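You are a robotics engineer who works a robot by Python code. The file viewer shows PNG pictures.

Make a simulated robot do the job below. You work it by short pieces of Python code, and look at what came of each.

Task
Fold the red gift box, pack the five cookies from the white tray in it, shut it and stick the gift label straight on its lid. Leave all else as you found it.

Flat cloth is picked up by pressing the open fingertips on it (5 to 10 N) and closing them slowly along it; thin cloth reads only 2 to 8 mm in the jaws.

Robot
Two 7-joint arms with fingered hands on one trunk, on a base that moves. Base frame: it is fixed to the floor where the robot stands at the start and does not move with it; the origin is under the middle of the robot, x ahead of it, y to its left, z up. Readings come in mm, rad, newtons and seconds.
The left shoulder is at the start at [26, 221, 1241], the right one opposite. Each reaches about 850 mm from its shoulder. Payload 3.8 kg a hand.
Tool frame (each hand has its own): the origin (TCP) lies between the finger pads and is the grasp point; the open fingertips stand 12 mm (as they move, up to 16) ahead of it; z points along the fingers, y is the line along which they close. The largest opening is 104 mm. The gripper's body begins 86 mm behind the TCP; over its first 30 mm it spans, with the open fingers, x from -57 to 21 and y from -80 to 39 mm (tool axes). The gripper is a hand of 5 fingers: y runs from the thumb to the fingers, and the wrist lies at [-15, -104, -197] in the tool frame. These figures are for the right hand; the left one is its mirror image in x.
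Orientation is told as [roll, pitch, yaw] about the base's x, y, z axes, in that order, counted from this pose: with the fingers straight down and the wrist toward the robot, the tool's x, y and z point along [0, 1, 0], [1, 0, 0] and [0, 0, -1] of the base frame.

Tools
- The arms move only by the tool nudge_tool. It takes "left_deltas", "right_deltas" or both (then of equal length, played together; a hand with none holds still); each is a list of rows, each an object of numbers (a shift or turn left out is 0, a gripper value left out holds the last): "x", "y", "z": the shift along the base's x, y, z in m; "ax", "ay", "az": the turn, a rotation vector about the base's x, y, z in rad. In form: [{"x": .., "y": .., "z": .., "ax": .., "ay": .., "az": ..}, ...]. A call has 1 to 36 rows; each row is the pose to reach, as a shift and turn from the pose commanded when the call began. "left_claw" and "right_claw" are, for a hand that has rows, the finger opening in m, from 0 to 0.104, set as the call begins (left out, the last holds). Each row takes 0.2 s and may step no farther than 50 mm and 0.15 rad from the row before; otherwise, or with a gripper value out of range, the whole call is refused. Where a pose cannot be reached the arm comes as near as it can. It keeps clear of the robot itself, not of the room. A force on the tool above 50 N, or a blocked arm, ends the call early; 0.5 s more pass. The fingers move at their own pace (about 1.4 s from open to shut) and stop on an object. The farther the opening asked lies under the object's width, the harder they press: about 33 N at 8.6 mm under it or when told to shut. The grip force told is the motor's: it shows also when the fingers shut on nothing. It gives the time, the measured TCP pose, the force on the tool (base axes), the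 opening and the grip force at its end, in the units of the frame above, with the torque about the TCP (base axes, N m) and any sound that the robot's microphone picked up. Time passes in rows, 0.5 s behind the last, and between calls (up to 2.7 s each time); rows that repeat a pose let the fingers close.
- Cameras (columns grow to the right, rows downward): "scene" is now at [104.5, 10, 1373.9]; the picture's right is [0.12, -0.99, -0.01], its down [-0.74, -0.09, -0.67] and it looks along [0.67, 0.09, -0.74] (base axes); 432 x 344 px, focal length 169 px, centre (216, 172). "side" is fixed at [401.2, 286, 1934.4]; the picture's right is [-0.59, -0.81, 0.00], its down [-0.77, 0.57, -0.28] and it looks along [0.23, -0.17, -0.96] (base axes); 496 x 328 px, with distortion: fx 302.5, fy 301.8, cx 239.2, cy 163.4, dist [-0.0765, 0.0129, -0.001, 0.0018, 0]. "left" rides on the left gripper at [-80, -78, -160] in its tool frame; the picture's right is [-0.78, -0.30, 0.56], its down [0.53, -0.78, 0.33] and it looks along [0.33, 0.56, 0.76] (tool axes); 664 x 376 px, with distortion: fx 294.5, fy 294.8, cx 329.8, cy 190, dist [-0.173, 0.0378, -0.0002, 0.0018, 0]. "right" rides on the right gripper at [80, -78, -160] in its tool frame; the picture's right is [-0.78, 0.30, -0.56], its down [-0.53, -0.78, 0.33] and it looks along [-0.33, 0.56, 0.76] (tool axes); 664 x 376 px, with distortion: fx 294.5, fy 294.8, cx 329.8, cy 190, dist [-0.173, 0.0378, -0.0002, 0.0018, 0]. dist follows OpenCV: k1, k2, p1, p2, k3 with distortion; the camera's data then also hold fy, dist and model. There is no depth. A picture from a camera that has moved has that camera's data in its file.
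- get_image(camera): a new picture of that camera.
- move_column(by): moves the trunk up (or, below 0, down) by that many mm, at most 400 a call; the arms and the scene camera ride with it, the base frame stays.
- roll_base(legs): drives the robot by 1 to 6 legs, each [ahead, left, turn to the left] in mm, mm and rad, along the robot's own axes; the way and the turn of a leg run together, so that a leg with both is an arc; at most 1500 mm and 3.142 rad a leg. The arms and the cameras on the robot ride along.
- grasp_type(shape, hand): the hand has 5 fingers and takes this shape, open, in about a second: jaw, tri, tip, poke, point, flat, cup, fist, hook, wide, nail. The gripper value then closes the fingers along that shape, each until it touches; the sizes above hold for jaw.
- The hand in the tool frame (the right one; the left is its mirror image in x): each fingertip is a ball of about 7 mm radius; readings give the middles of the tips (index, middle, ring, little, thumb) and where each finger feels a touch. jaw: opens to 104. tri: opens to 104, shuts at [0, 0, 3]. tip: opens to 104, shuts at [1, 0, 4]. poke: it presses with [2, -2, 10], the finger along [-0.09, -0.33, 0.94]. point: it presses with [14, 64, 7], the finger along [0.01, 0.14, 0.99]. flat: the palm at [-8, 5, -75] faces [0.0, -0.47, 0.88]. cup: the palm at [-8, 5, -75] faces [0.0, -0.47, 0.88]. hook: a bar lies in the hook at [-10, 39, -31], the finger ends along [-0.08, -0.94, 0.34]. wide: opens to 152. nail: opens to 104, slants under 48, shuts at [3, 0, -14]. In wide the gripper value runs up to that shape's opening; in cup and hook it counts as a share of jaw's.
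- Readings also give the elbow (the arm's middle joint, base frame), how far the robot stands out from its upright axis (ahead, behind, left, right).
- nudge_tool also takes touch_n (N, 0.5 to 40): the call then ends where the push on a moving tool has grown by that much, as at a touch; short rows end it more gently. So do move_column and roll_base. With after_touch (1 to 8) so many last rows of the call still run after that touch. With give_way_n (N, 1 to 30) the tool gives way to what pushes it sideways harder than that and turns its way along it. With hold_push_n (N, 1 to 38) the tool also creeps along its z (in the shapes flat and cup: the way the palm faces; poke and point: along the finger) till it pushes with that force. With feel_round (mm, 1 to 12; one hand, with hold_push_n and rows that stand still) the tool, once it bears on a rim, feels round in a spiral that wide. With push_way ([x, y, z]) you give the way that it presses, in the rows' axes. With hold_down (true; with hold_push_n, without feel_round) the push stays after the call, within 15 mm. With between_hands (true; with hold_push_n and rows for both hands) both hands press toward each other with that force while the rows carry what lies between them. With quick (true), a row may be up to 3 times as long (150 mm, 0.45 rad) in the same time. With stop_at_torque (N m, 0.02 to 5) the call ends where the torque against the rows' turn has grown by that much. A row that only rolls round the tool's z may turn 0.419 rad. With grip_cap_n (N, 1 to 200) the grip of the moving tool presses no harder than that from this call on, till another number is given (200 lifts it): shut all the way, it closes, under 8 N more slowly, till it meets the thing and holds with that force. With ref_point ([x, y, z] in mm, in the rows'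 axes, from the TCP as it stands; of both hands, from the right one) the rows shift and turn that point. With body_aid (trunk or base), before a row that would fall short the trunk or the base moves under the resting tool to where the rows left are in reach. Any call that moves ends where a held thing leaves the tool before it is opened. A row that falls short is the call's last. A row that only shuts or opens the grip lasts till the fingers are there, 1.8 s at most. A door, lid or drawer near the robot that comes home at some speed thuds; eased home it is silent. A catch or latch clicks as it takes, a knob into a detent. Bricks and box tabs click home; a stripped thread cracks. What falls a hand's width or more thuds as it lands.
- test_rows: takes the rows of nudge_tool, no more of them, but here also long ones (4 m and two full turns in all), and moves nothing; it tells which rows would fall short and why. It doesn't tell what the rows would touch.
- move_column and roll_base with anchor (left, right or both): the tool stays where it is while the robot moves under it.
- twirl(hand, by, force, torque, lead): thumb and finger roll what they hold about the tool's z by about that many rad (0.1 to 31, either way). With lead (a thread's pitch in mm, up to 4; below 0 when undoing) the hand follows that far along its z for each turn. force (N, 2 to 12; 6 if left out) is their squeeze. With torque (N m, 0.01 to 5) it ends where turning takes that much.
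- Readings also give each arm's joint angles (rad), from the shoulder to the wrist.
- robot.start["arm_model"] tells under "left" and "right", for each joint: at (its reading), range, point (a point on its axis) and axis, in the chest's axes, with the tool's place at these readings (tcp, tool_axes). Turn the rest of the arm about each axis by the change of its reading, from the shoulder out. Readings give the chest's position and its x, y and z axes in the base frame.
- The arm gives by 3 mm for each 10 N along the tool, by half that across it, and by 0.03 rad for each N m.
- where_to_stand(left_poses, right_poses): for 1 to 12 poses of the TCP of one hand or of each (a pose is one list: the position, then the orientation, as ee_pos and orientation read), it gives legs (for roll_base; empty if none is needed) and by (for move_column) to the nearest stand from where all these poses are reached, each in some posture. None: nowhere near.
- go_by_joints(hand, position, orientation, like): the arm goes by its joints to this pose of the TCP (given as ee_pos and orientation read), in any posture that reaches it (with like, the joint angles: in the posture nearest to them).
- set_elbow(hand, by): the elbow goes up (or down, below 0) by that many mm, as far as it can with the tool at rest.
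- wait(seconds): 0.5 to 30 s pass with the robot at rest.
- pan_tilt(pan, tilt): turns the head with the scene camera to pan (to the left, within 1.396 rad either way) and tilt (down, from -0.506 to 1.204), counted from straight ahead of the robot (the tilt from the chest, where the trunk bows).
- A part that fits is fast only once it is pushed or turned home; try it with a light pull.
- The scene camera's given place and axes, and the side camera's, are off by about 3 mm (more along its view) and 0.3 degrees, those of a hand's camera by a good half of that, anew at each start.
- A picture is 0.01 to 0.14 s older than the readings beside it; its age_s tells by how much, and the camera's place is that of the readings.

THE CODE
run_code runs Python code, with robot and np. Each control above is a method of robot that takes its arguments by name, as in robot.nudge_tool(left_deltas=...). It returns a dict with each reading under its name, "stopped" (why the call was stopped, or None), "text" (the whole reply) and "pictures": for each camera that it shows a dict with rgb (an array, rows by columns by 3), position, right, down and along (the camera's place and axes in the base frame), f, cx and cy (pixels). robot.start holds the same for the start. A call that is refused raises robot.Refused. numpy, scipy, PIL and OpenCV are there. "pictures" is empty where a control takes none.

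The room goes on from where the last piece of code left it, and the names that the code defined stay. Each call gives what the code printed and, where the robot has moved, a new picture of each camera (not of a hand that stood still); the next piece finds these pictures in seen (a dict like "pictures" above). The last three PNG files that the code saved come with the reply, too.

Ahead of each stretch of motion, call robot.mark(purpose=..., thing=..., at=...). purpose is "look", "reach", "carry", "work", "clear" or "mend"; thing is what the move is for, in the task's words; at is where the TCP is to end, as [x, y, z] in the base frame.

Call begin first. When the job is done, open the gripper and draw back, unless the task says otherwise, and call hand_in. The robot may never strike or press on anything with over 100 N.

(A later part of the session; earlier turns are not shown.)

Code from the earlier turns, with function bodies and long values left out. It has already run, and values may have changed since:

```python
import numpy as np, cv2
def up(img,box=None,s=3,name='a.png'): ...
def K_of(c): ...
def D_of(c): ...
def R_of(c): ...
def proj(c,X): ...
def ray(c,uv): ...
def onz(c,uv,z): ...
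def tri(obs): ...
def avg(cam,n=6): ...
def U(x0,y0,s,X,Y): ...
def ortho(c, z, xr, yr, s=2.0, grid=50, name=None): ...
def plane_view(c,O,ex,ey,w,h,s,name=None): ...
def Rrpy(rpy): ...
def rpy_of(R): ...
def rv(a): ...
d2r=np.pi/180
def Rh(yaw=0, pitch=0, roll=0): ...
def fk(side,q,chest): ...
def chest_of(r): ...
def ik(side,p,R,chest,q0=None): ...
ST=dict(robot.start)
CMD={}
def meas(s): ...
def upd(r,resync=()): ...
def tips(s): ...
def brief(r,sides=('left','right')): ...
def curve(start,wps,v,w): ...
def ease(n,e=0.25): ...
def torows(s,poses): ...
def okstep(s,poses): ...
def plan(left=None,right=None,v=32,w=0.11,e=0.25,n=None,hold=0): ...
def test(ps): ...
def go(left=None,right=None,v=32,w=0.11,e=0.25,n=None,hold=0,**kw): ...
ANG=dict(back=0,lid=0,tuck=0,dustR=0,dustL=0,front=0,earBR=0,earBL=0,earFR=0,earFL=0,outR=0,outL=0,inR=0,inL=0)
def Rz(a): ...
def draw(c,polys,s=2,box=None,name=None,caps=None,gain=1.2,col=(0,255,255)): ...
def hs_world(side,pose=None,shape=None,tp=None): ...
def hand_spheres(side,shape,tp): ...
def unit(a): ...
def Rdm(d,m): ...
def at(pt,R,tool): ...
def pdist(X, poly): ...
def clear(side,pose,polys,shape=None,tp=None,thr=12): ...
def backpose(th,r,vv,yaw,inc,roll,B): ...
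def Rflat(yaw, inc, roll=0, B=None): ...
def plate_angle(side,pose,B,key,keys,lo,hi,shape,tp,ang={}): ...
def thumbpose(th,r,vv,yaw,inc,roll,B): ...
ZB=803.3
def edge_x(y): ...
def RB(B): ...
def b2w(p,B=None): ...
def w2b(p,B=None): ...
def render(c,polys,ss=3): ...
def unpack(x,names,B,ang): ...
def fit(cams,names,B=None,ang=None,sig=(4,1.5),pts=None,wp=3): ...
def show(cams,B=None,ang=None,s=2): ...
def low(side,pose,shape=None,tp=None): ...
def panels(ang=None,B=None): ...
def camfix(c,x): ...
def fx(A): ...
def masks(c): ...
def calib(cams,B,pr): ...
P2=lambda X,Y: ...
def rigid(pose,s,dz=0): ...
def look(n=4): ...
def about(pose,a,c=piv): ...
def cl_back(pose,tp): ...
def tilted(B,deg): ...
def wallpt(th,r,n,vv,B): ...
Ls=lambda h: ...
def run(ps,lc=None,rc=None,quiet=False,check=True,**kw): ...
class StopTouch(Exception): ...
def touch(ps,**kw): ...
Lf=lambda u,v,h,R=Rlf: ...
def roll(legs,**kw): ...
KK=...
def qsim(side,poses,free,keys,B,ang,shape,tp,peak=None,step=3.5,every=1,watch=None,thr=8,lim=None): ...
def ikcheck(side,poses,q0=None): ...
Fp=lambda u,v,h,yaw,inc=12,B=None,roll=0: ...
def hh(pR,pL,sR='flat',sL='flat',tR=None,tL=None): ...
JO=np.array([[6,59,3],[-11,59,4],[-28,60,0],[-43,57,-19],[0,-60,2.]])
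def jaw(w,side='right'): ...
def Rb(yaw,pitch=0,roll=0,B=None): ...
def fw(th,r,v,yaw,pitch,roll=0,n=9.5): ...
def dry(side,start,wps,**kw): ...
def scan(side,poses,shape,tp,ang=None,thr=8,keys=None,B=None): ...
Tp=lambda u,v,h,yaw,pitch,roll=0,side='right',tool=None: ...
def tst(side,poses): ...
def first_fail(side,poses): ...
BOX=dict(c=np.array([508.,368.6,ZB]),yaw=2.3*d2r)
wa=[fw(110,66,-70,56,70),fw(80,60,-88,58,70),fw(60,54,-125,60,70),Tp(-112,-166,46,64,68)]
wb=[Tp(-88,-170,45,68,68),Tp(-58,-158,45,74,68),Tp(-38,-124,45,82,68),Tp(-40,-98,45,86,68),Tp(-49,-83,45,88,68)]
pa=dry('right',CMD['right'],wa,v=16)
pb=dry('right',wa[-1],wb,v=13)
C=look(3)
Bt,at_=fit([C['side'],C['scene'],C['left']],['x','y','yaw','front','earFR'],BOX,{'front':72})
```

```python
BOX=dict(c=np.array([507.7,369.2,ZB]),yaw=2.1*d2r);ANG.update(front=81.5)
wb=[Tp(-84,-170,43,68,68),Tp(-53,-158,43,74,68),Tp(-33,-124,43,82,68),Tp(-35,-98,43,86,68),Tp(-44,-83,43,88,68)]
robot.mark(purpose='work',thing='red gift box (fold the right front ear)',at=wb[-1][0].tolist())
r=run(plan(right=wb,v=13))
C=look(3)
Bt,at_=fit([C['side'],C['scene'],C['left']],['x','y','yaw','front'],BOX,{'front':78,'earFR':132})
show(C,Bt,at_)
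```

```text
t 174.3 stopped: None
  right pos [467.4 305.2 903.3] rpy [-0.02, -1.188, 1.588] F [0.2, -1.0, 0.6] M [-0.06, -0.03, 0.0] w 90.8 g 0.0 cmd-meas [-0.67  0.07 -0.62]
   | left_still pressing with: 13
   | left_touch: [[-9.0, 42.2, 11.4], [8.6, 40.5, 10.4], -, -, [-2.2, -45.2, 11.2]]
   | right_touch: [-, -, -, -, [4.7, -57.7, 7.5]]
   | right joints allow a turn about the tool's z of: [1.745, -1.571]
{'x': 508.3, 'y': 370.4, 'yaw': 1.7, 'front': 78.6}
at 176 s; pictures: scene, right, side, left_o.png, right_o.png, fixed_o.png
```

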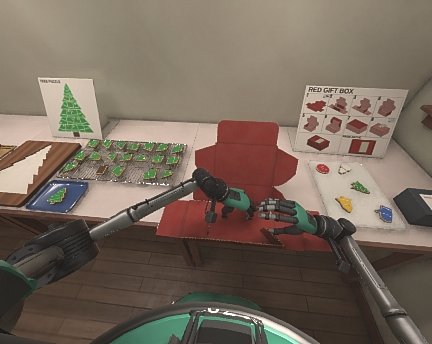

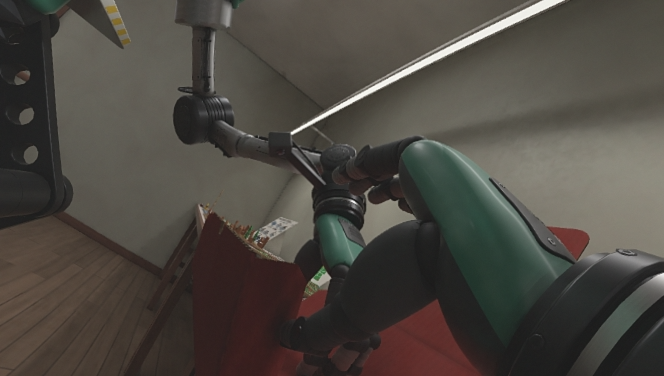

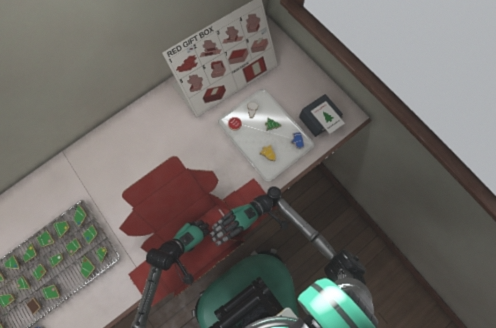

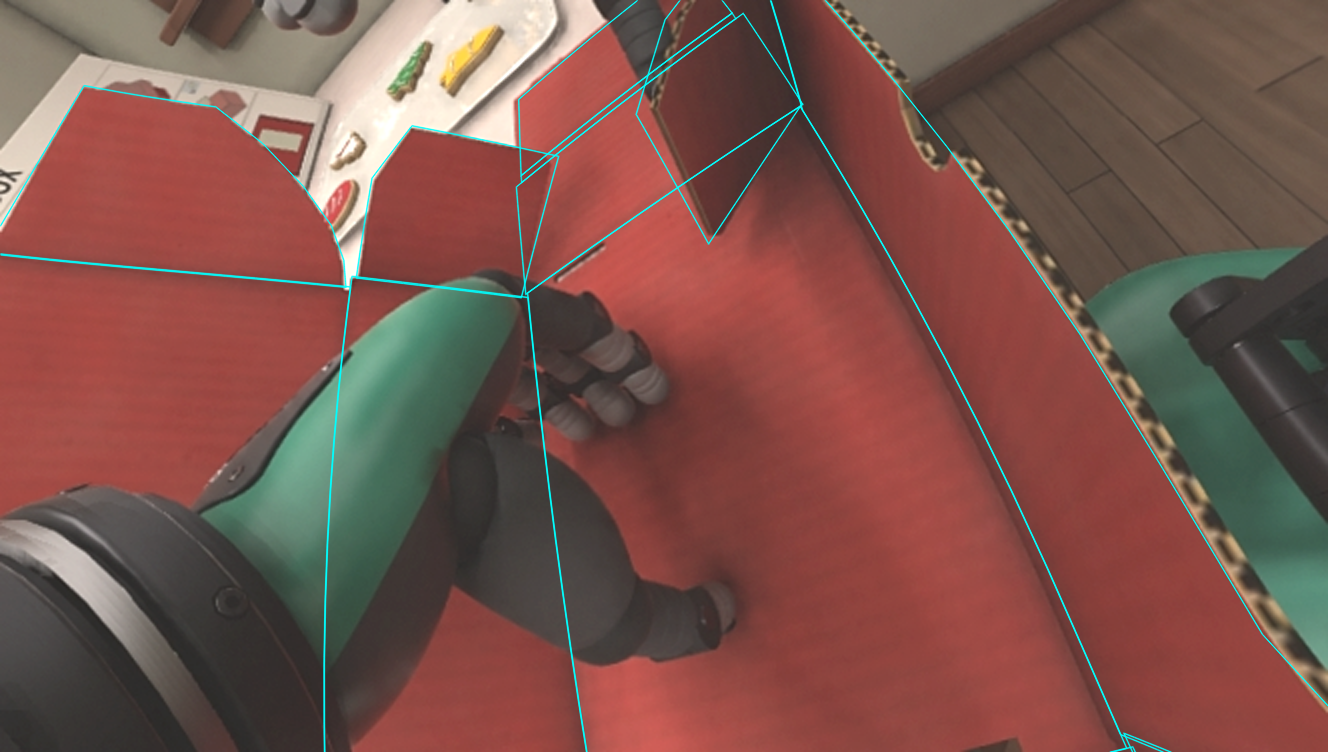

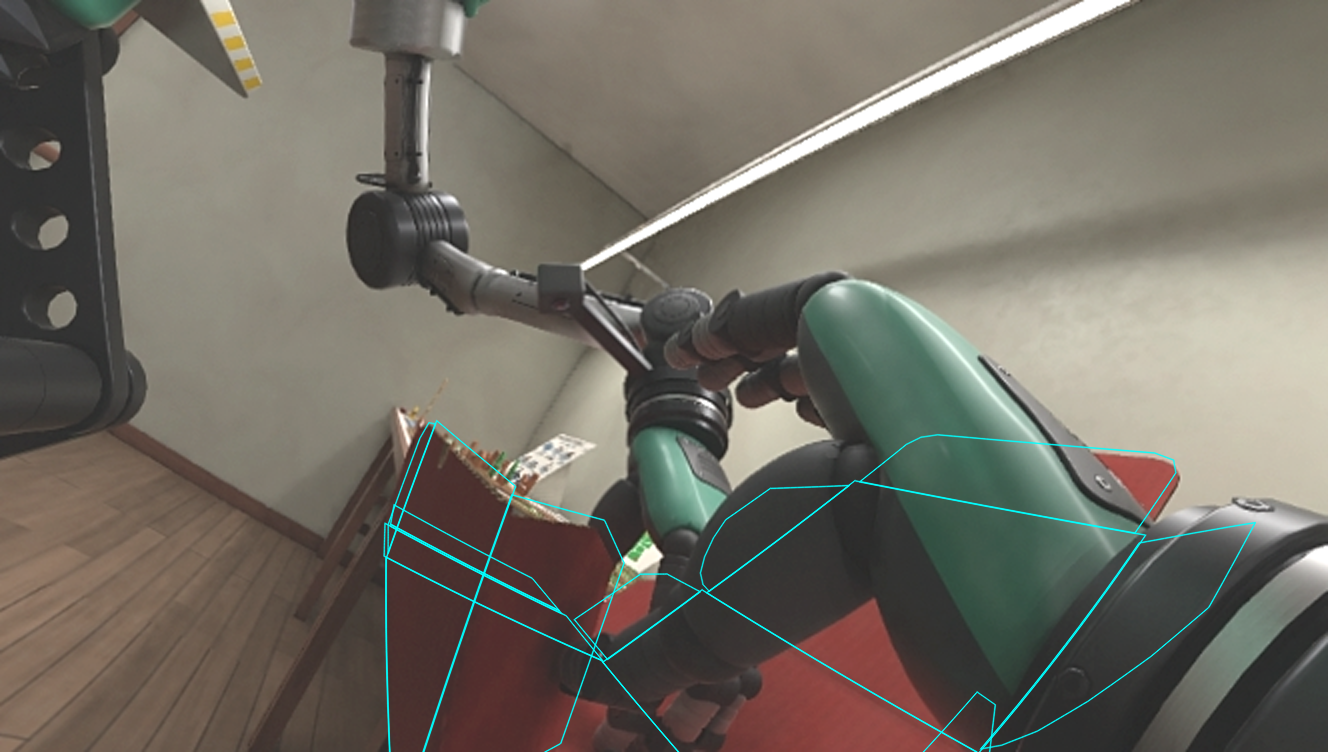

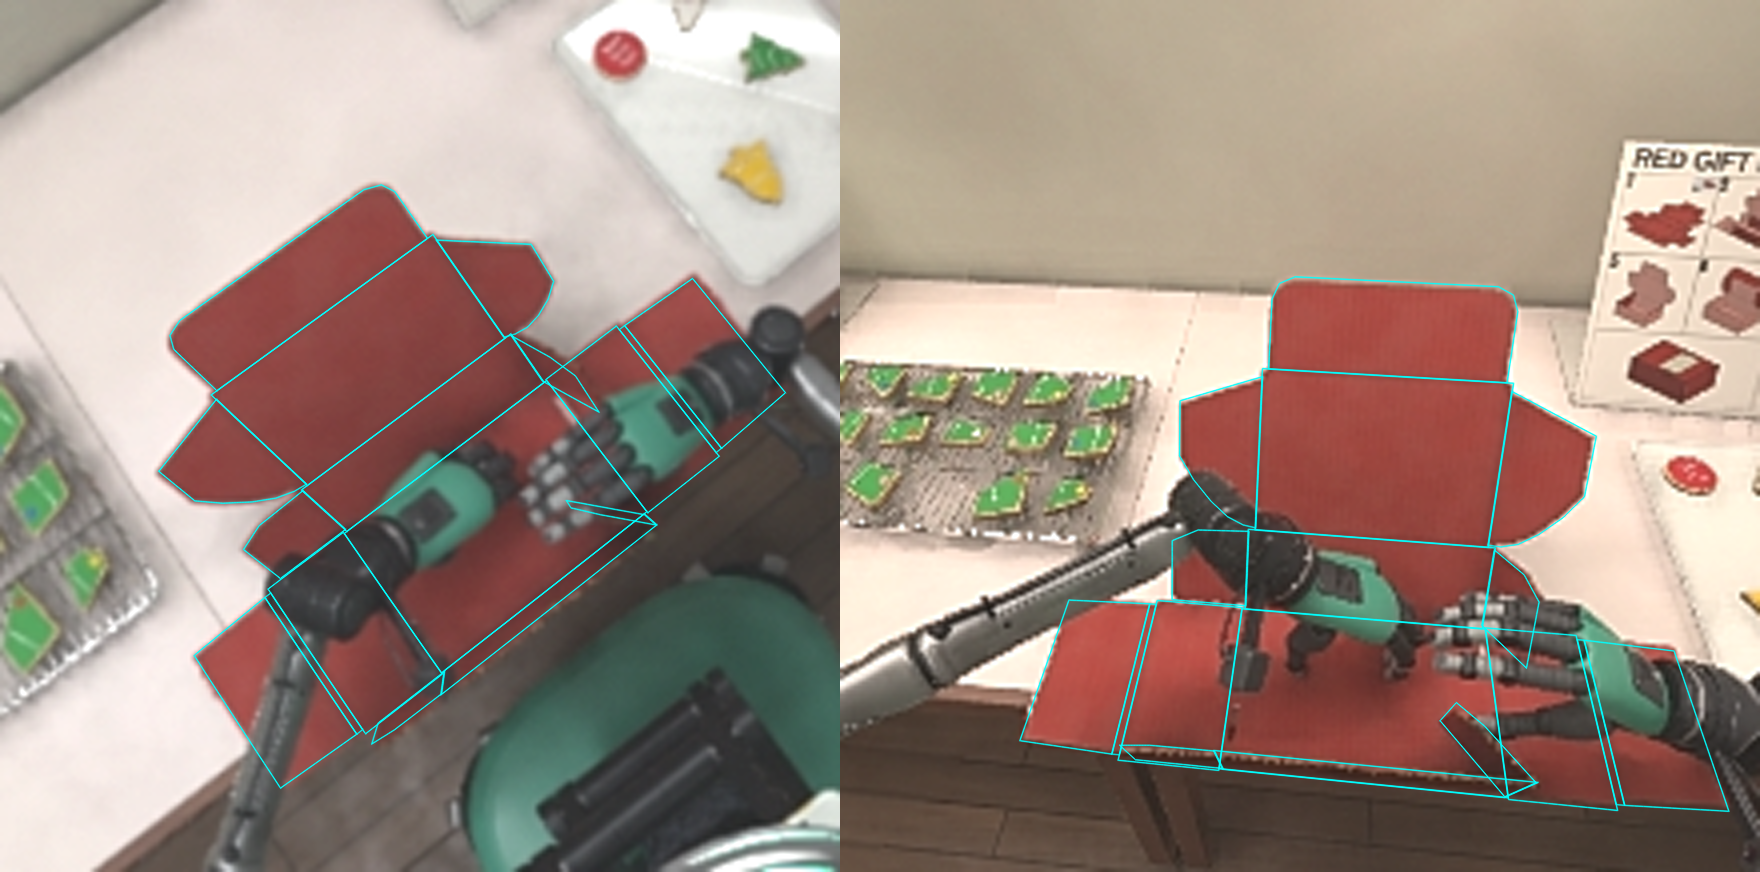

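```python
BOX=dict(c=np.array([508.,370.,ZB]),yaw=1.8*d2r);ANG.update(front=80,earFR=76)
CMD['left']=(meas('left')[0]-[0,0,3],meas('left')[1])
JOL=jaw(104,'left')
Rhold=(b2w([0,-26,13]),Rb(80,0))
wR=[Tp(-28,-126,62,88,62),Tp(-14,-122,118,86,42),(b2w([0,-42,112]),Rb(82,14)),(b2w([0,-28,55]),Rb(80,2)),Rhold]
wL=[(b2w([16,26,60]),Rb(-80,2)),(b2w([-15,85,135]),Rb(-74,28)),Tp(-100,165,112,-66,58),Tp(-110,168,72,-64,66),Tp(-106,168,45,-64,68)]
ps=plan(left=wL,right=wR,v=22);test(ps)
n=len(ps['left']);tl=[jaw(min(104,70+15*(i+1)),'left') for i in range(n)];tr=[jaw(max(60,104-15*(i+1))) for i in range(n)]
scan('left',ps['left'],'jaw',tl);scan('right',ps['right'],'jaw',tr)
print([hh(a,b,'jaw','jaw',t1,t2)[0] for a,b,t1,t2 in zip(ps['right'],ps['left'],tr,tl)])
wFL=[Tp(-84,170,43,-68,68),Tp(-53,158,43,-74,68),Tp(-33,124,43,-82,68),Tp(-35,98,43,-86,68),Tp(-44,85,43,-88,68)]
ikcheck('left',wL+wFL)
for yaw,pitch,ro in((-75,66,0),(-75,66,-22),(-65,62,-25),(-85,60,-15)):
    T=lambda u,v,h,dy=0:Tp(u,v,h,yaw+dy,pitch,ro)
    wa=[Tp(-30,140,50,-84,68),T(50,190,50),T(112,212,46),T(128,196,44),T(124,172,43)]
    wb=[T(98,168,42),T(68,156,42),T(50,122,42,5),T(52,99,42,10),T(57,88,42,12)]
    pa=dry('left',wFL[-1],wa,v=22);pb=dry('left',wa[-1],wb,v=13)
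    print(yaw,pitch,ro,len(pa),len(pb));ikcheck('left',wa+wb)
    scan('left',pa[3:],'jaw',JOL,{'earFL':76},thr=3)
```

```text
rows 18
every row is in reach
left fingertips at the last pose, as now bent (base frame): [[408.0, 499.0, 937.0], [422.0, 507.0, 938.0], [436.0, 516.0, 941.0], [444.0, 533.0, 945.0], [399.0, 530.0, 863.0]]
right fingertips at the last pose, as now bent (base frame): [[511.0, 402.0, 813.0], [528.0, 402.0, 813.0], [545.0, 400.0, 817.0], [559.0, 394.0, 835.0], [501.0, 290.0, 814.0]]
   left 0 {'base': (5.4, 24)}
   right 0 {'earFR': (-8.4, 63)}
   right 1 {'earFR': (-8.8, 66)}
   right 2 {'earFR': (-7.5, 67)}
   right 3 {'earFR': (2.9, 68)}
   right 17 {'base': (1.5, 24)}
[55, 56, 59, 55, 51, 51, 54, 52, 52, 60, 70, 90, 116, 134, 140, 142, 143, 142]
[(0.0, 0.69, 3), (0.0, 0.36, 3), (0.0, 0.28, 3), (0.0, 0.47, 3), (0.0, 0.55, 1), (0.0, 0.6, 1), (0.0, 0.64, 1), (0.0, 0.61, 5), (0.0, 0.62, 5), (0.0, 0.62, 5)]
-75 66 0 15 12
[(0.0, 0.56, 5), (0.0, 0.58, 5), (0.0, 0.49, 5), (0.0, 0.5, 5), (0.0, 0.55, 5), (0.0, 0.58, 5), (0.0, 0.63, 5), (0.0, 0.58, 1), (0.0, 0.54, 1), (0.0, 0.53, 1)]
   left 8 {'dustL': (-0.2, 39)}
   left 9 {'dustL': (-7.1, 39)}
   left 10 {'dustL': (-7.8, 52)}
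   left 11 {'earBL': (-2.3, 66), 'dustL': (-7.5, 53)}
-75 66 -22 16 12
[(0.0, 0.56, 5), (0.0, 0.63, 5), (0.0, 0.52, 5), (0.0, 0.53, 5), (0.0, 0.58, 5), (0.0, 0.61, 1), (0.0, 0.61, 1), (0.0, 0.57, 1), (0.0, 0.53, 1), (0.0, 0.52, 1)]
   left 7 {'dustL': (-6.2, 39)}
   left 8 {'dustL': (-4.3, 23)}
   left 9 {'dustL': (-7.2, 8)}
   left 10 {'dustL': (-7.7, 6)}
   left 11 {'dustL': (-8.5, 6)}
   left 12 {'dustL': (-7.3, 6)}
-65 62 -25 16 12
[(0.0, 0.56, 5), (0.0, 0.64, 1), (0.0, 0.63, 1), (0.0, 0.61, 1), (0.0, 0.58, 1), (0.0, 0.59, 1), (0.0, 0.6, 1), (0.0, 0.56, 1), (0.0, 0.53, 1), (0.0, 0.52, 1)]
   left 6 {'dustL': (0.2, 39)}
   left 7 {'dustL': (-5.1, 24)}
   left 8 {'dustL': (-7.2, 9)}
   left 9 {'dustL': (3.0, 7)}
   left 10 {'dustL': (2.3, 5)}
   left 11 {'dustL': (-4.1, 3)}
   left 12 {'earBL': (0.9, 66), 'dustL': (-9.3, 3)}
-85 60 -15 15 12
[(0.0, 0.56, 5), (0.0, 0.52, 5), (0.0, 0.39, 5), (0.0, 0.38, 5), (0.0, 0.44, 5), (0.0, 0.49, 5), (0.0, 0.56, 5), (0.0, 0.66, 1), (0.0, 0.62, 1), (0.0, 0.6, 1)]
   left 6 {'dustL': (-0.5, 54)}
   left 7 {'dustL': (-6.9, 38)}
   left 8 {'dustL': (-7.9, 23)}
   left 9 {'dustL': (-9.2, 18)}
   left 10 {'dustL': (-9.9, 17)}
   left 11 {'lid': (1.7, 24), 'dustL': (-9.1, 16)}
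at 178 s; pictures: scene, side
```

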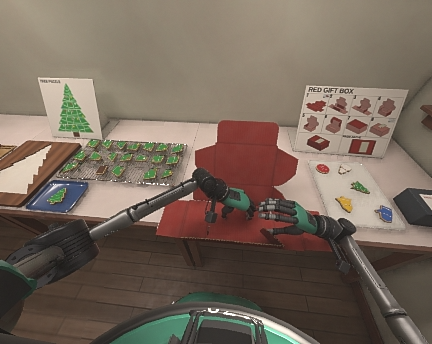

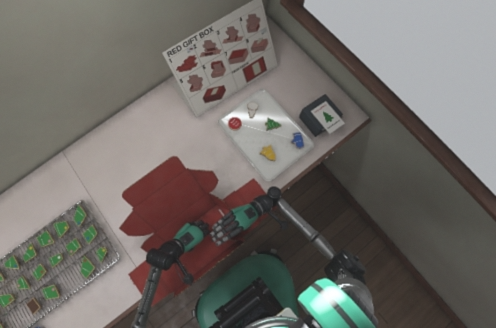

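```python
pr=plan(right=wR,v=22,n=21)['right'];pl_=[CMD['left']]*3+plan(left=wL,v=22,n=18)['left']
print([hh(a,b,'jaw','jaw',jaw(60),JOL)[0] for a,b in zip(pr,pl_)])
robot.mark(purpose='reach',thing='red gift box (base and left front ear)',at=wL[-1][0].tolist())
r=run({'left':pl_[:4],'right':pr[:4]},quiet=True)
r=run({'left':pl_[4:],'right':pr[4:]},lc=104,rc=60)
r=run({'right':[CMD['right']]*5},hold_push_n=11,hold_down=True)
C=look(3)
Bt,at_=fit([C['side'],C['scene'],C['left'],C['right']],['x','y','yaw','front','back'],BOX,{})
show(C,Bt,at_);print(w2b(tips('right'),Bt).round(1),w2b(tips('left'),Bt).round(1))
```

```text
[54, 60, 67, 71, 67, 62, 55, 47, 34, 35, 33, 39, 47, 67, 94, 120, 136, 142, 143, 143, 142]
t 183.2 stopped: None
  left pos [404.6 519.2 900.5] rpy [-0.007, -1.182, -1.085] F [-0.3, -0.2, -0.3] M [-0.01, 0.0, -0.01] w 97.0 g 0.1 cmd-meas [ 1.79 -2.85  4.18]
  right pos [508.5 345.6 817. ] rpy [-0.009, -0.005, 1.435] F [-0.3, -0.6, 0.3] M [0.01, -0.01, -0.03] w 60.1 g 0.0 cmd-meas [ 0.32 -1.59 -0.7 ]
   | left joints allow a turn about the tool's z of: [1.92, -1.92]
   | right joints allow a turn about the tool's z of: [2.269, -2.793]
t 184.8 stopped: None
  right pos [508.8 344.7 813.1] rpy [-0.013, -0.003, 1.435] F [0.6, -0.8, 10.5] M [-0.09, 0.04, -0.02] w 59.8 g 0.0 cmd-meas [0. 0. 0.]
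   | left_mean force: [0.28, 0.09, -0.02]
   | right_mean force: [0.21, -0.39, 9.75]
   | right_still pressing with: 11
   | right_touch: [[10.1, 40.7, 11.9], [-6.9, 35.7, 12.0], -, -, [4.6, -42.6, 10.9]]
   | right joints allow a turn about the tool's z of: [2.094, -2.793]
{'x': 510.9, 'y': 370.5, 'yaw': 1.9, 'front': 71.7, 'back': 60.2}
[[ -2.9  11.8   5. ]
 [ 13.5   9.1   5.8]
 [ 31.    6.3  10.5]
 [ 46.2   7.   23.2]
 [-10.1 -63.    5.9]] [[ -96.4  126.8  150.2]
 [ -80.5  133.1  150.7]
 [ -67.2  144.3  153. ]
 [ -61.   167.   157.8]
 [-110.6  171.1   42.1]]
at 186 s; pictures: scene, right, left, side, left_o.png, right_o.png, fixed_o.png
```

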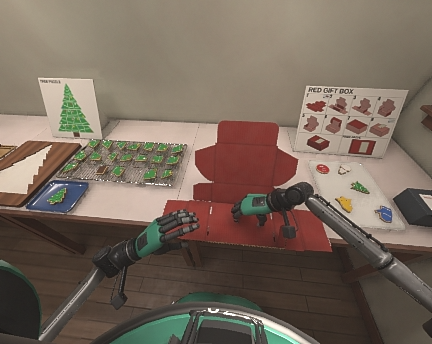

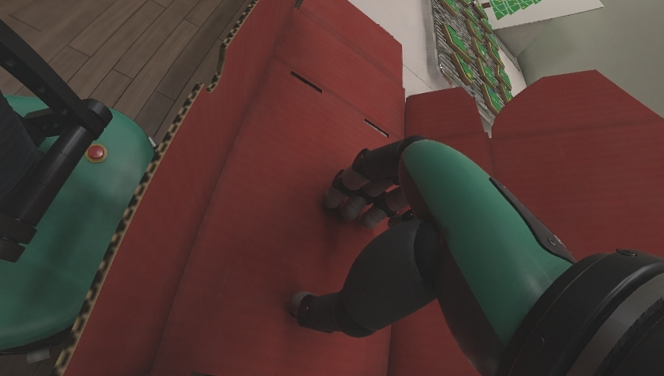

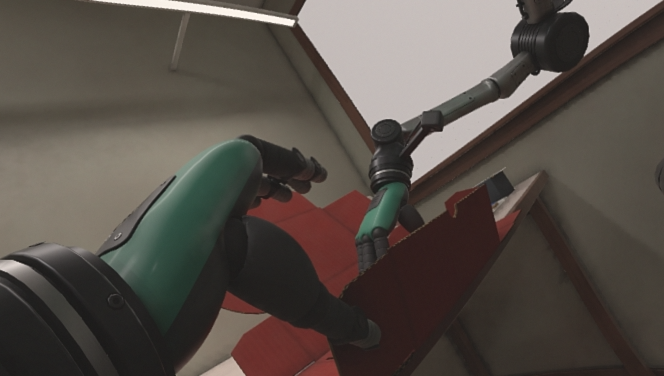

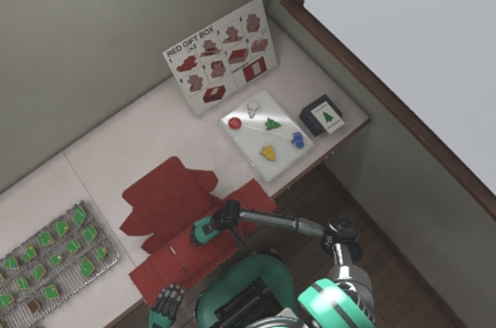

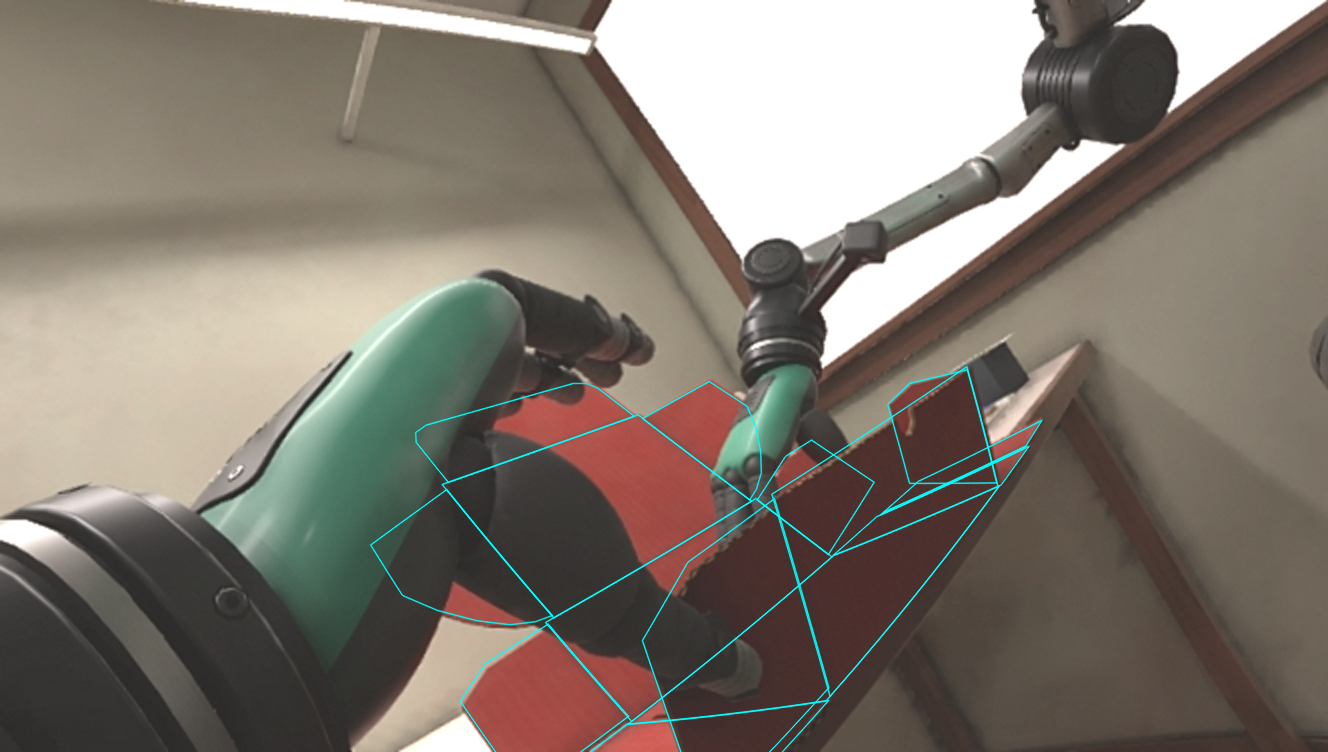

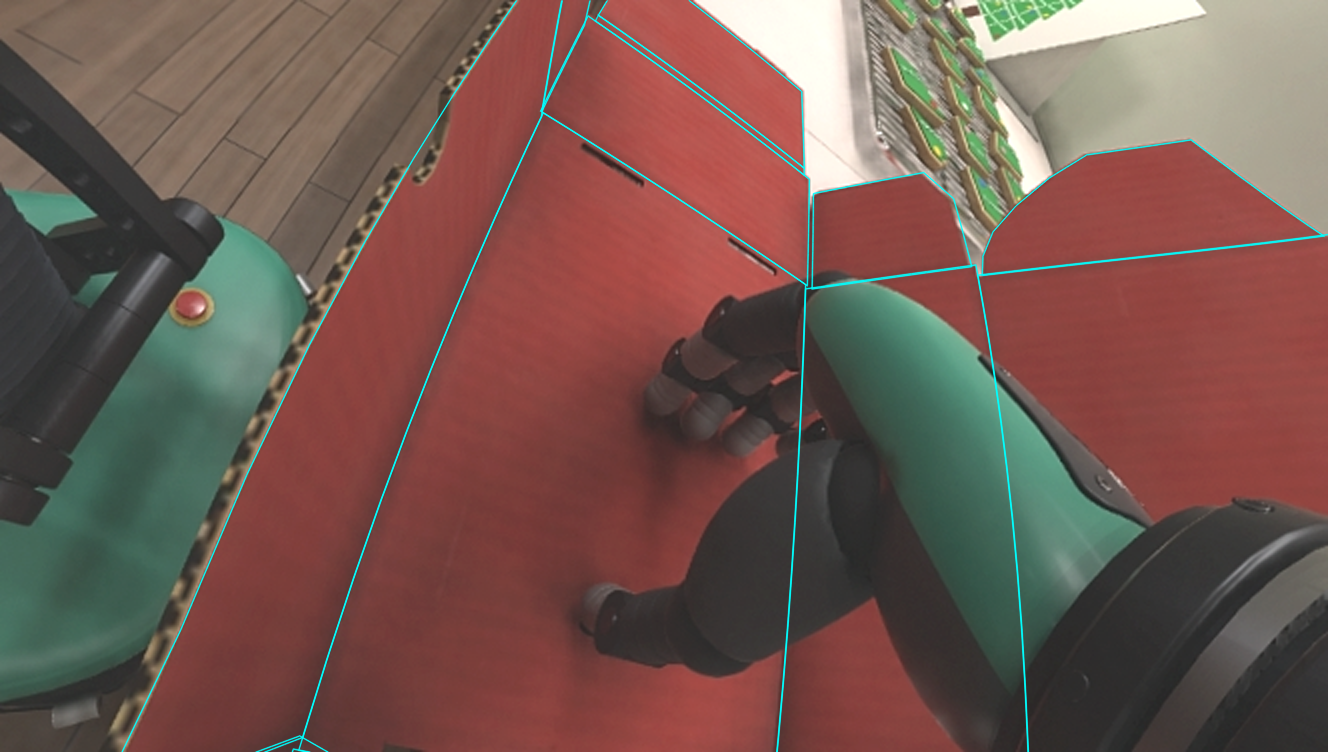

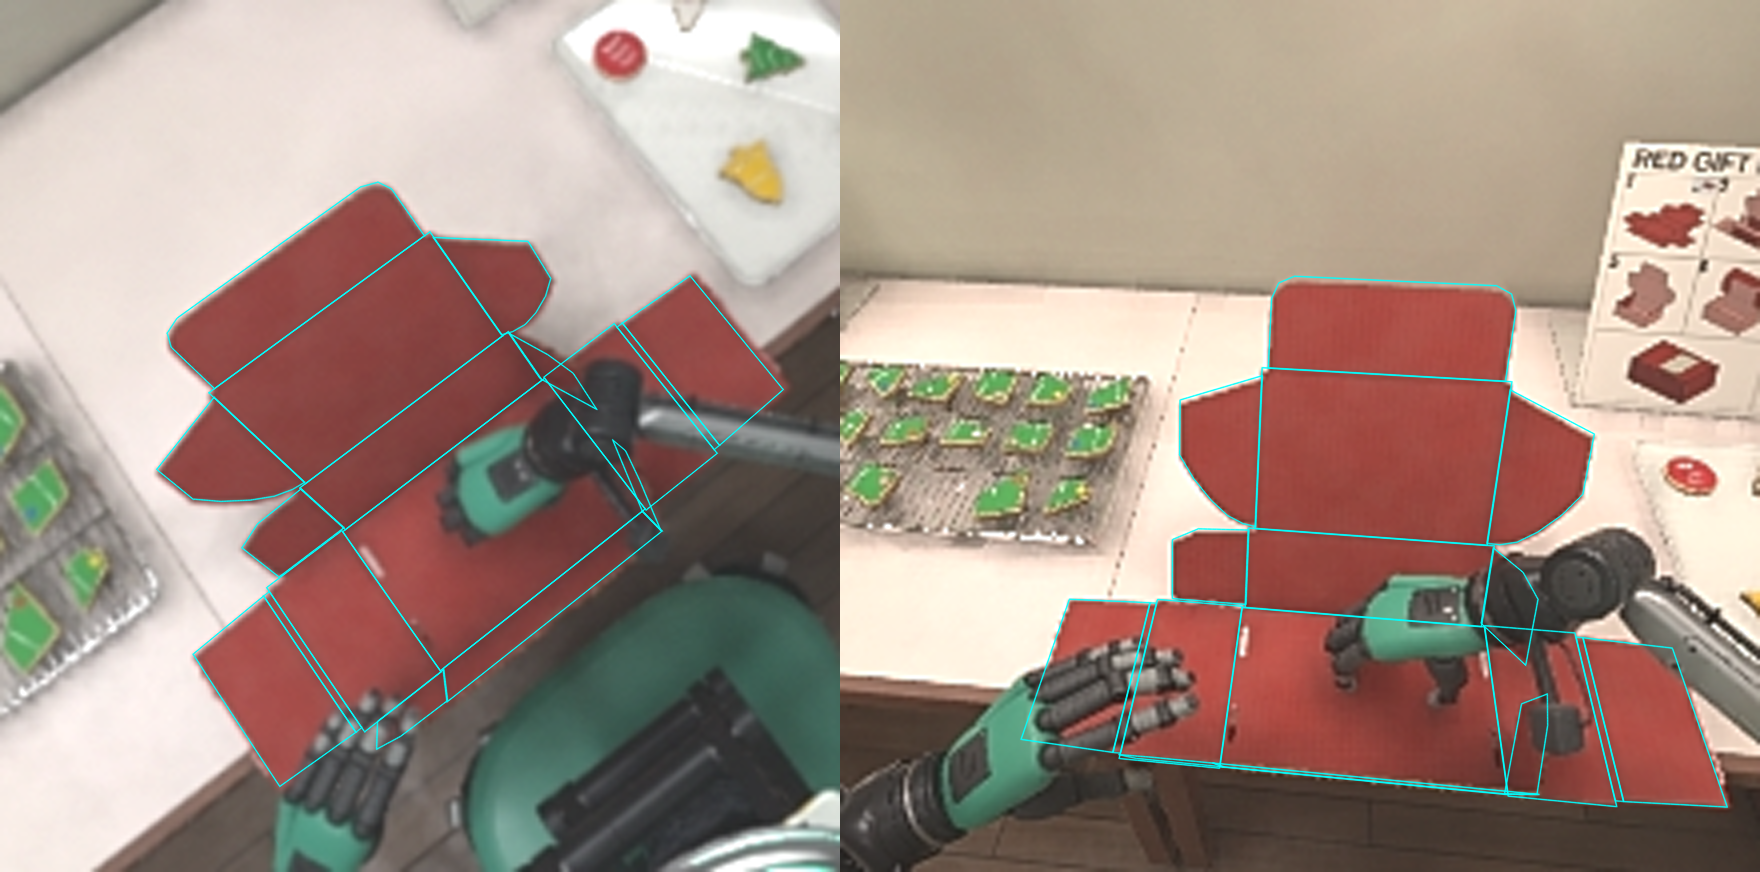

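```python
BOX=dict(c=np.array([510.3,370.5,ZB]),yaw=1.9*d2r);ANG.update(front=71.5,back=60.2,earFR=74)
wFL=[Tp(-90,170,45,-68,68),Tp(-60,158,45,-74,68),Tp(-40,124,45,-82,68),Tp(-43,98,45,-86,68),Tp(-52,84,45,-88,68)]
robot.mark(purpose='work',thing='red gift box (fold the left front ear)',at=wFL[-1][0].tolist())
r=run(plan(left=wFL,v=14))
C=look(2)
show({k:C[k] for k in('right','scene','side')},BOX,{'earFL':133,'front':69})
for yaw,pitch,ro in((-75,66,22),(-70,66,35),(-85,66,15),(-80,75,25)):
    T=lambda u,v,h,dy=0:Tp(u,v,h,yaw+dy,pitch,ro)
    wa=[Tp(-36,140,50,-84,68),T(50,192,50),T(110,214,46),T(130,198,44),T(127,172,43)]
    wb=[T(98,168,42),T(68,156,42),T(50,122,42,5),T(52,99,42,10),T(57,88,42,12)]
    pa=dry('left',wFL[-1],wa,v=22);pb=dry('left',wa[-1],wb,v=13)
    print(yaw,pitch,ro,len(pa),len(pb),tst('left',pa+pb),min(low('left',p,'jaw',JOL)[0] for p in pa+pb));ikcheck('left',wa+wb)
    scan('left',pa[3:],'jaw',JOL,{'earFL':76},thr=3)
    scan('left',pb,'jaw',JOL,{'earFL':76},thr=3,keys=['dustL','lid','back','earFL','front'])
```

```text
t 189.0 stopped: None
  left pos [455.1 433.8 901.2] rpy [0.003, -1.177, -1.513] F [0.5, 1.0, 0.5] M [0.07, -0.02, 0.0] w 96.4 g 0.1 cmd-meas [ 1.85 -1.64  3.48]
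   | left_touch: [-, -, -, -, [-6.2, -57.8, 6.0]]
   | right_still pressing with: 11
   | right_touch: [[8.3, 35.8, 12.2], [-6.9, 36.0, 12.4], -, -, [3.0, -42.1, 11.8]]
   | left joints allow a turn about the tool's z of: [1.745, -1.92]
-75 66 22 14 13 ok 30.4
[(0.0, 0.58, 5), (0.0, 0.53, 5), (0.0, 0.45, 5), (0.0, 0.46, 5), (0.0, 0.51, 5), (0.0, 0.54, 5), (0.0, 0.58, 5), (0.0, 0.59, 1), (0.0, 0.55, 1), (0.0, 0.53, 1)]
   left 10 {'earBL': (-4.9, 66)}
-70 66 35 17 13 ok 8.5
[(0.0, 0.58, 5), (0.0, 0.57, 5), (0.0, 0.5, 5), (0.0, 0.52, 5), (0.0, 0.57, 5), (0.0, 0.59, 5), (0.0, 0.62, 1), (0.0, 0.56, 1), (0.0, 0.52, 1), (0.0, 0.51, 1)]
   left 0 {'earFL': (2.8, 69)}
   left 12 {'earBL': (0.9, 66)}
   left 13 {'earBL': (-8.3, 66)}
   left 10 {'earFL': (-5.0, 60)}
   left 11 {'earFL': (-6.5, 60)}
   left 12 {'earFL': (-4.2, 60)}
-85 66 15 14 13 ok 36.2
[(0.0, 0.58, 5), (0.0, 0.41, 5), (0.0, 0.3, 5), (0.0, 0.29, 5), (0.0, 0.34, 5), (0.0, 0.39, 5), (0.0, 0.45, 5), (0.0, 0.6, 5), (0.0, 0.6, 1), (0.0, 0.57, 1)]
   left 10 {'earBL': (0.3, 66)}
-80 75 25 15 13 ok 1.3
[(0.0, 0.58, 5), (0.0, 0.3, 5), (0.0, 0.18, 5), (0.0, 0.17, 5), (0.0, 0.23, 5), (0.0, 0.28, 5), (0.0, 0.34, 5), (0.0, 0.48, 5), (0.0, 0.54, 1), (0.0, 0.52, 1)]
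   left 11 {'earBL': (-0.1, 66)}
at 197 s; pictures: scene, right, left, side, right_o.png, fixed_o.png
```

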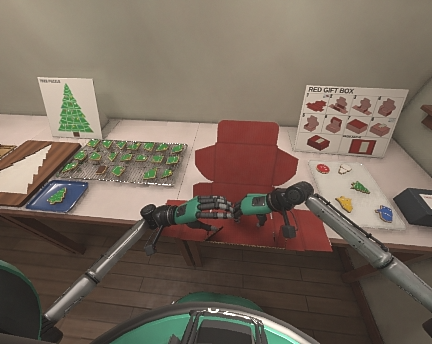

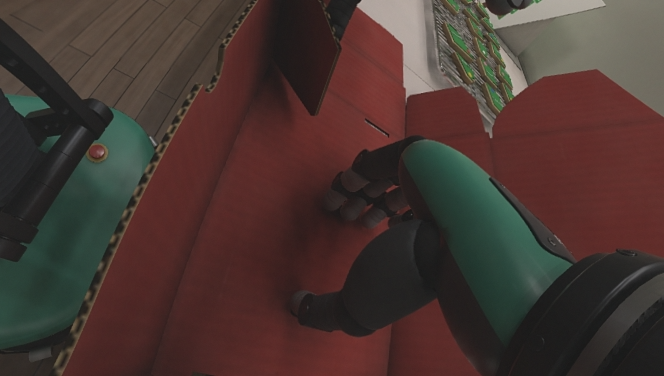

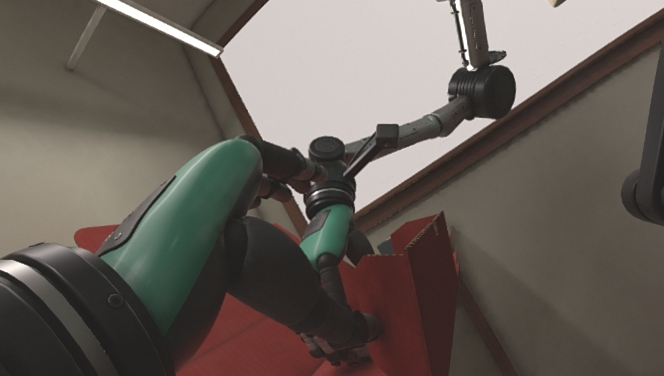

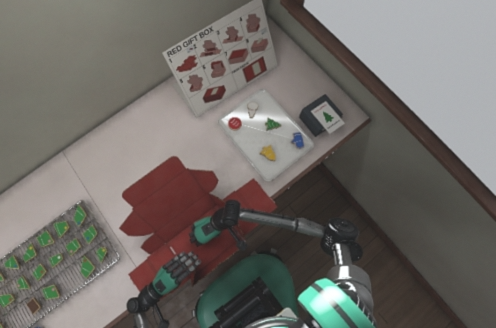

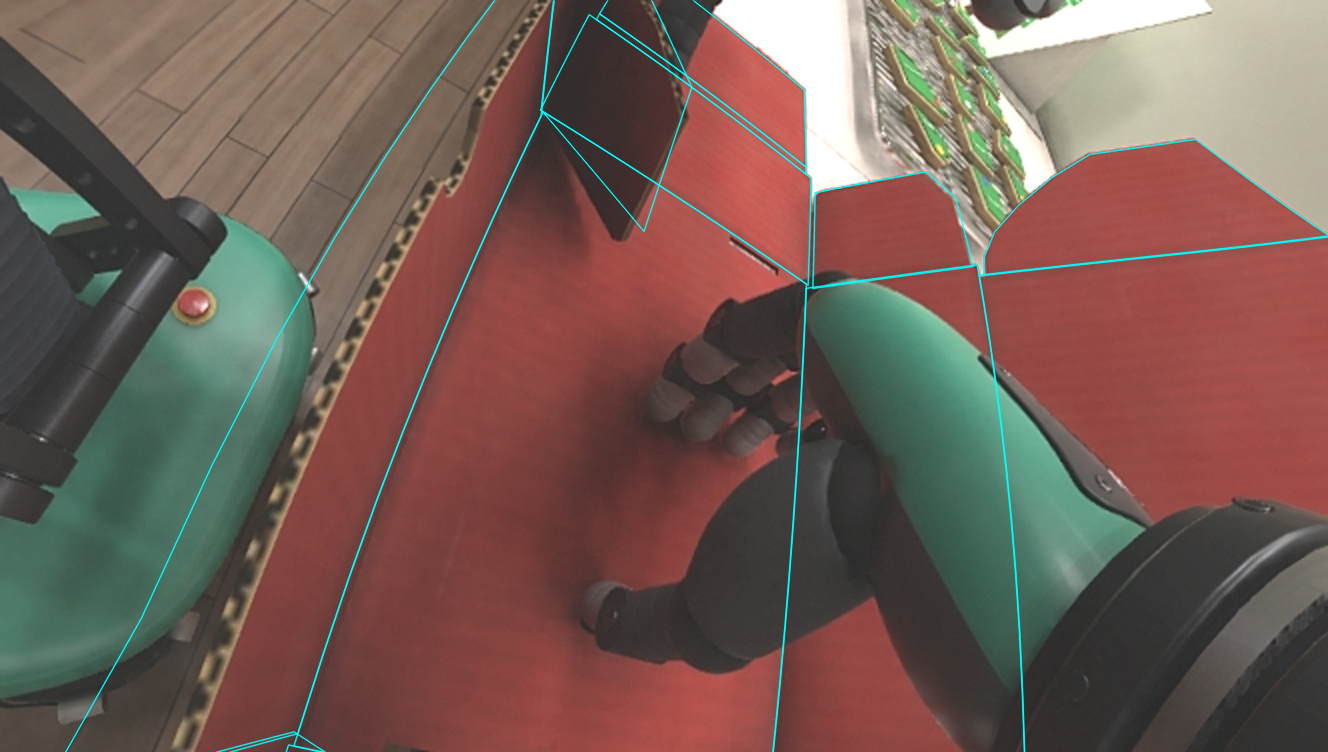

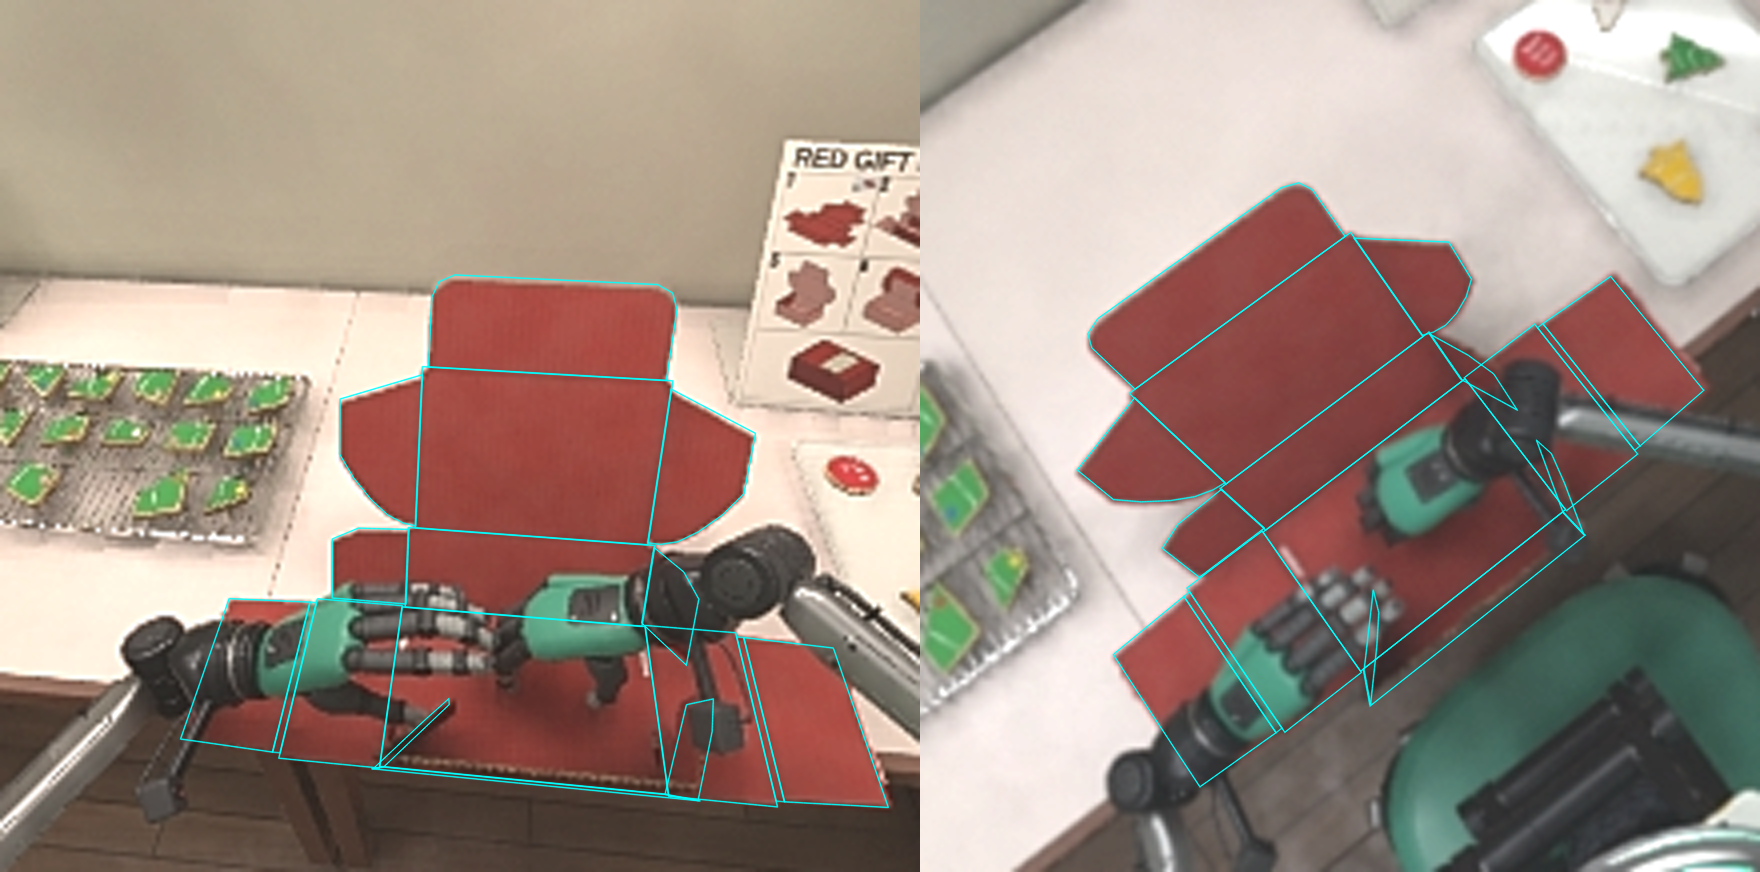

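```python
def boxd(side,poses,shape,tp,lo,hi):
    m=1e9
    for p in poses:
        X,rr=hs_world(side,p,shape,tp);d=np.linalg.norm(np.maximum(0,np.maximum(np.array(lo)-X,X-np.array(hi))),axis=1)-rr;m=min(m,d.min())
    return round(float(m))
RACK=([625,645,700],[950,1100,835])
T=lambda u,v,h,dy=0,pt=64:Tp(u,v,h,-82+dy,pt,17)
wa=[Tp(-36,140,52,-84,68),T(50,196,54),T(108,220,50),T(131,202,46),T(128,172,45)]
wb=[T(98,168,44),T(68,156,44),T(51,122,44,6),T(53,99,44,12),T(58,88,44,14)]
pa=dry('left',CMD['left'],wa,v=24);pb=dry('left',wa[-1],wb,v=14)
scan('left',pa[3:],'jaw',JOL,{'earFL':76},thr=3)
dr=boxd('left',pa+pb,'jaw',JOL,*RACK);dh=min(hh(meas('right'),p,'jaw','jaw',ST['right_fingertips'],JOL)[0] for p in pb);print(dr,dh)
o,rest=qsim('left',pb,['back','earBL'],['back','earBL'],BOX,{},'jaw',JOL,every=3)
if dr>15 and dh>15:
    robot.mark(purpose='work',thing='red gift box (fold the left back ear)',at=wb[-1][0].tolist())
    r=run(plan(left=[w+(24,) for w in wa]+[w+(14,) for w in wb],v=20,e=0.1))
    C=look(2)
    Bt,at_=fit([C['side'],C['scene'],C['right']],['x','y','yaw','front','back'],BOX,{'earFL':76,'earBL':133,'front':76})
    show(C,Bt,at_)
```

```text
left 10 {'earBL': (-0.7, 66)}
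26 46
0 {'back': 61, 'earBL': 6} {'earBL': (1, 66)} low 39
3 {'back': 62, 'earBL': 29} {'earBL': (1, 66)} low 38
6 {'back': 62, 'earBL': 67} {'earBL': (1, 69)} low 38
9 {'back': 58, 'earBL': 117} {'earBL': (1, 69)} low 38
11 {'back': 56, 'earBL': 132} {'earBL': (1, 69), 'earFL': (-6, 74)} low 38
t 203.2 stopped: None
  left pos [556.7 431.7 896.9] rpy [0.609, -1.03, -1.701] F [-0.2, 1.7, 1.4] M [0.07, 0.06, 0.04] w 100.4 g 0.1 cmd-meas [ 3.93 -0.22  2.81]
   | left_touch: [-, -, -, -, [2.5, -64.6, 4.5]]
   | right_still pressing with: 11
   | right_touch: [[9.2, 37.1, 11.8], [-7.3, 36.2, 11.3], -, -, [2.8, -41.6, 12.0]]
   | left joints allow a turn about the tool's z of: [5.061, -2.094]
{'x': 510.2, 'y': 369.3, 'yaw': 2.0, 'front': 72.1, 'back': 67.2}
at 203 s; pictures: scene, left, side, left_o.png, right_o.png, fixed_o.png
```

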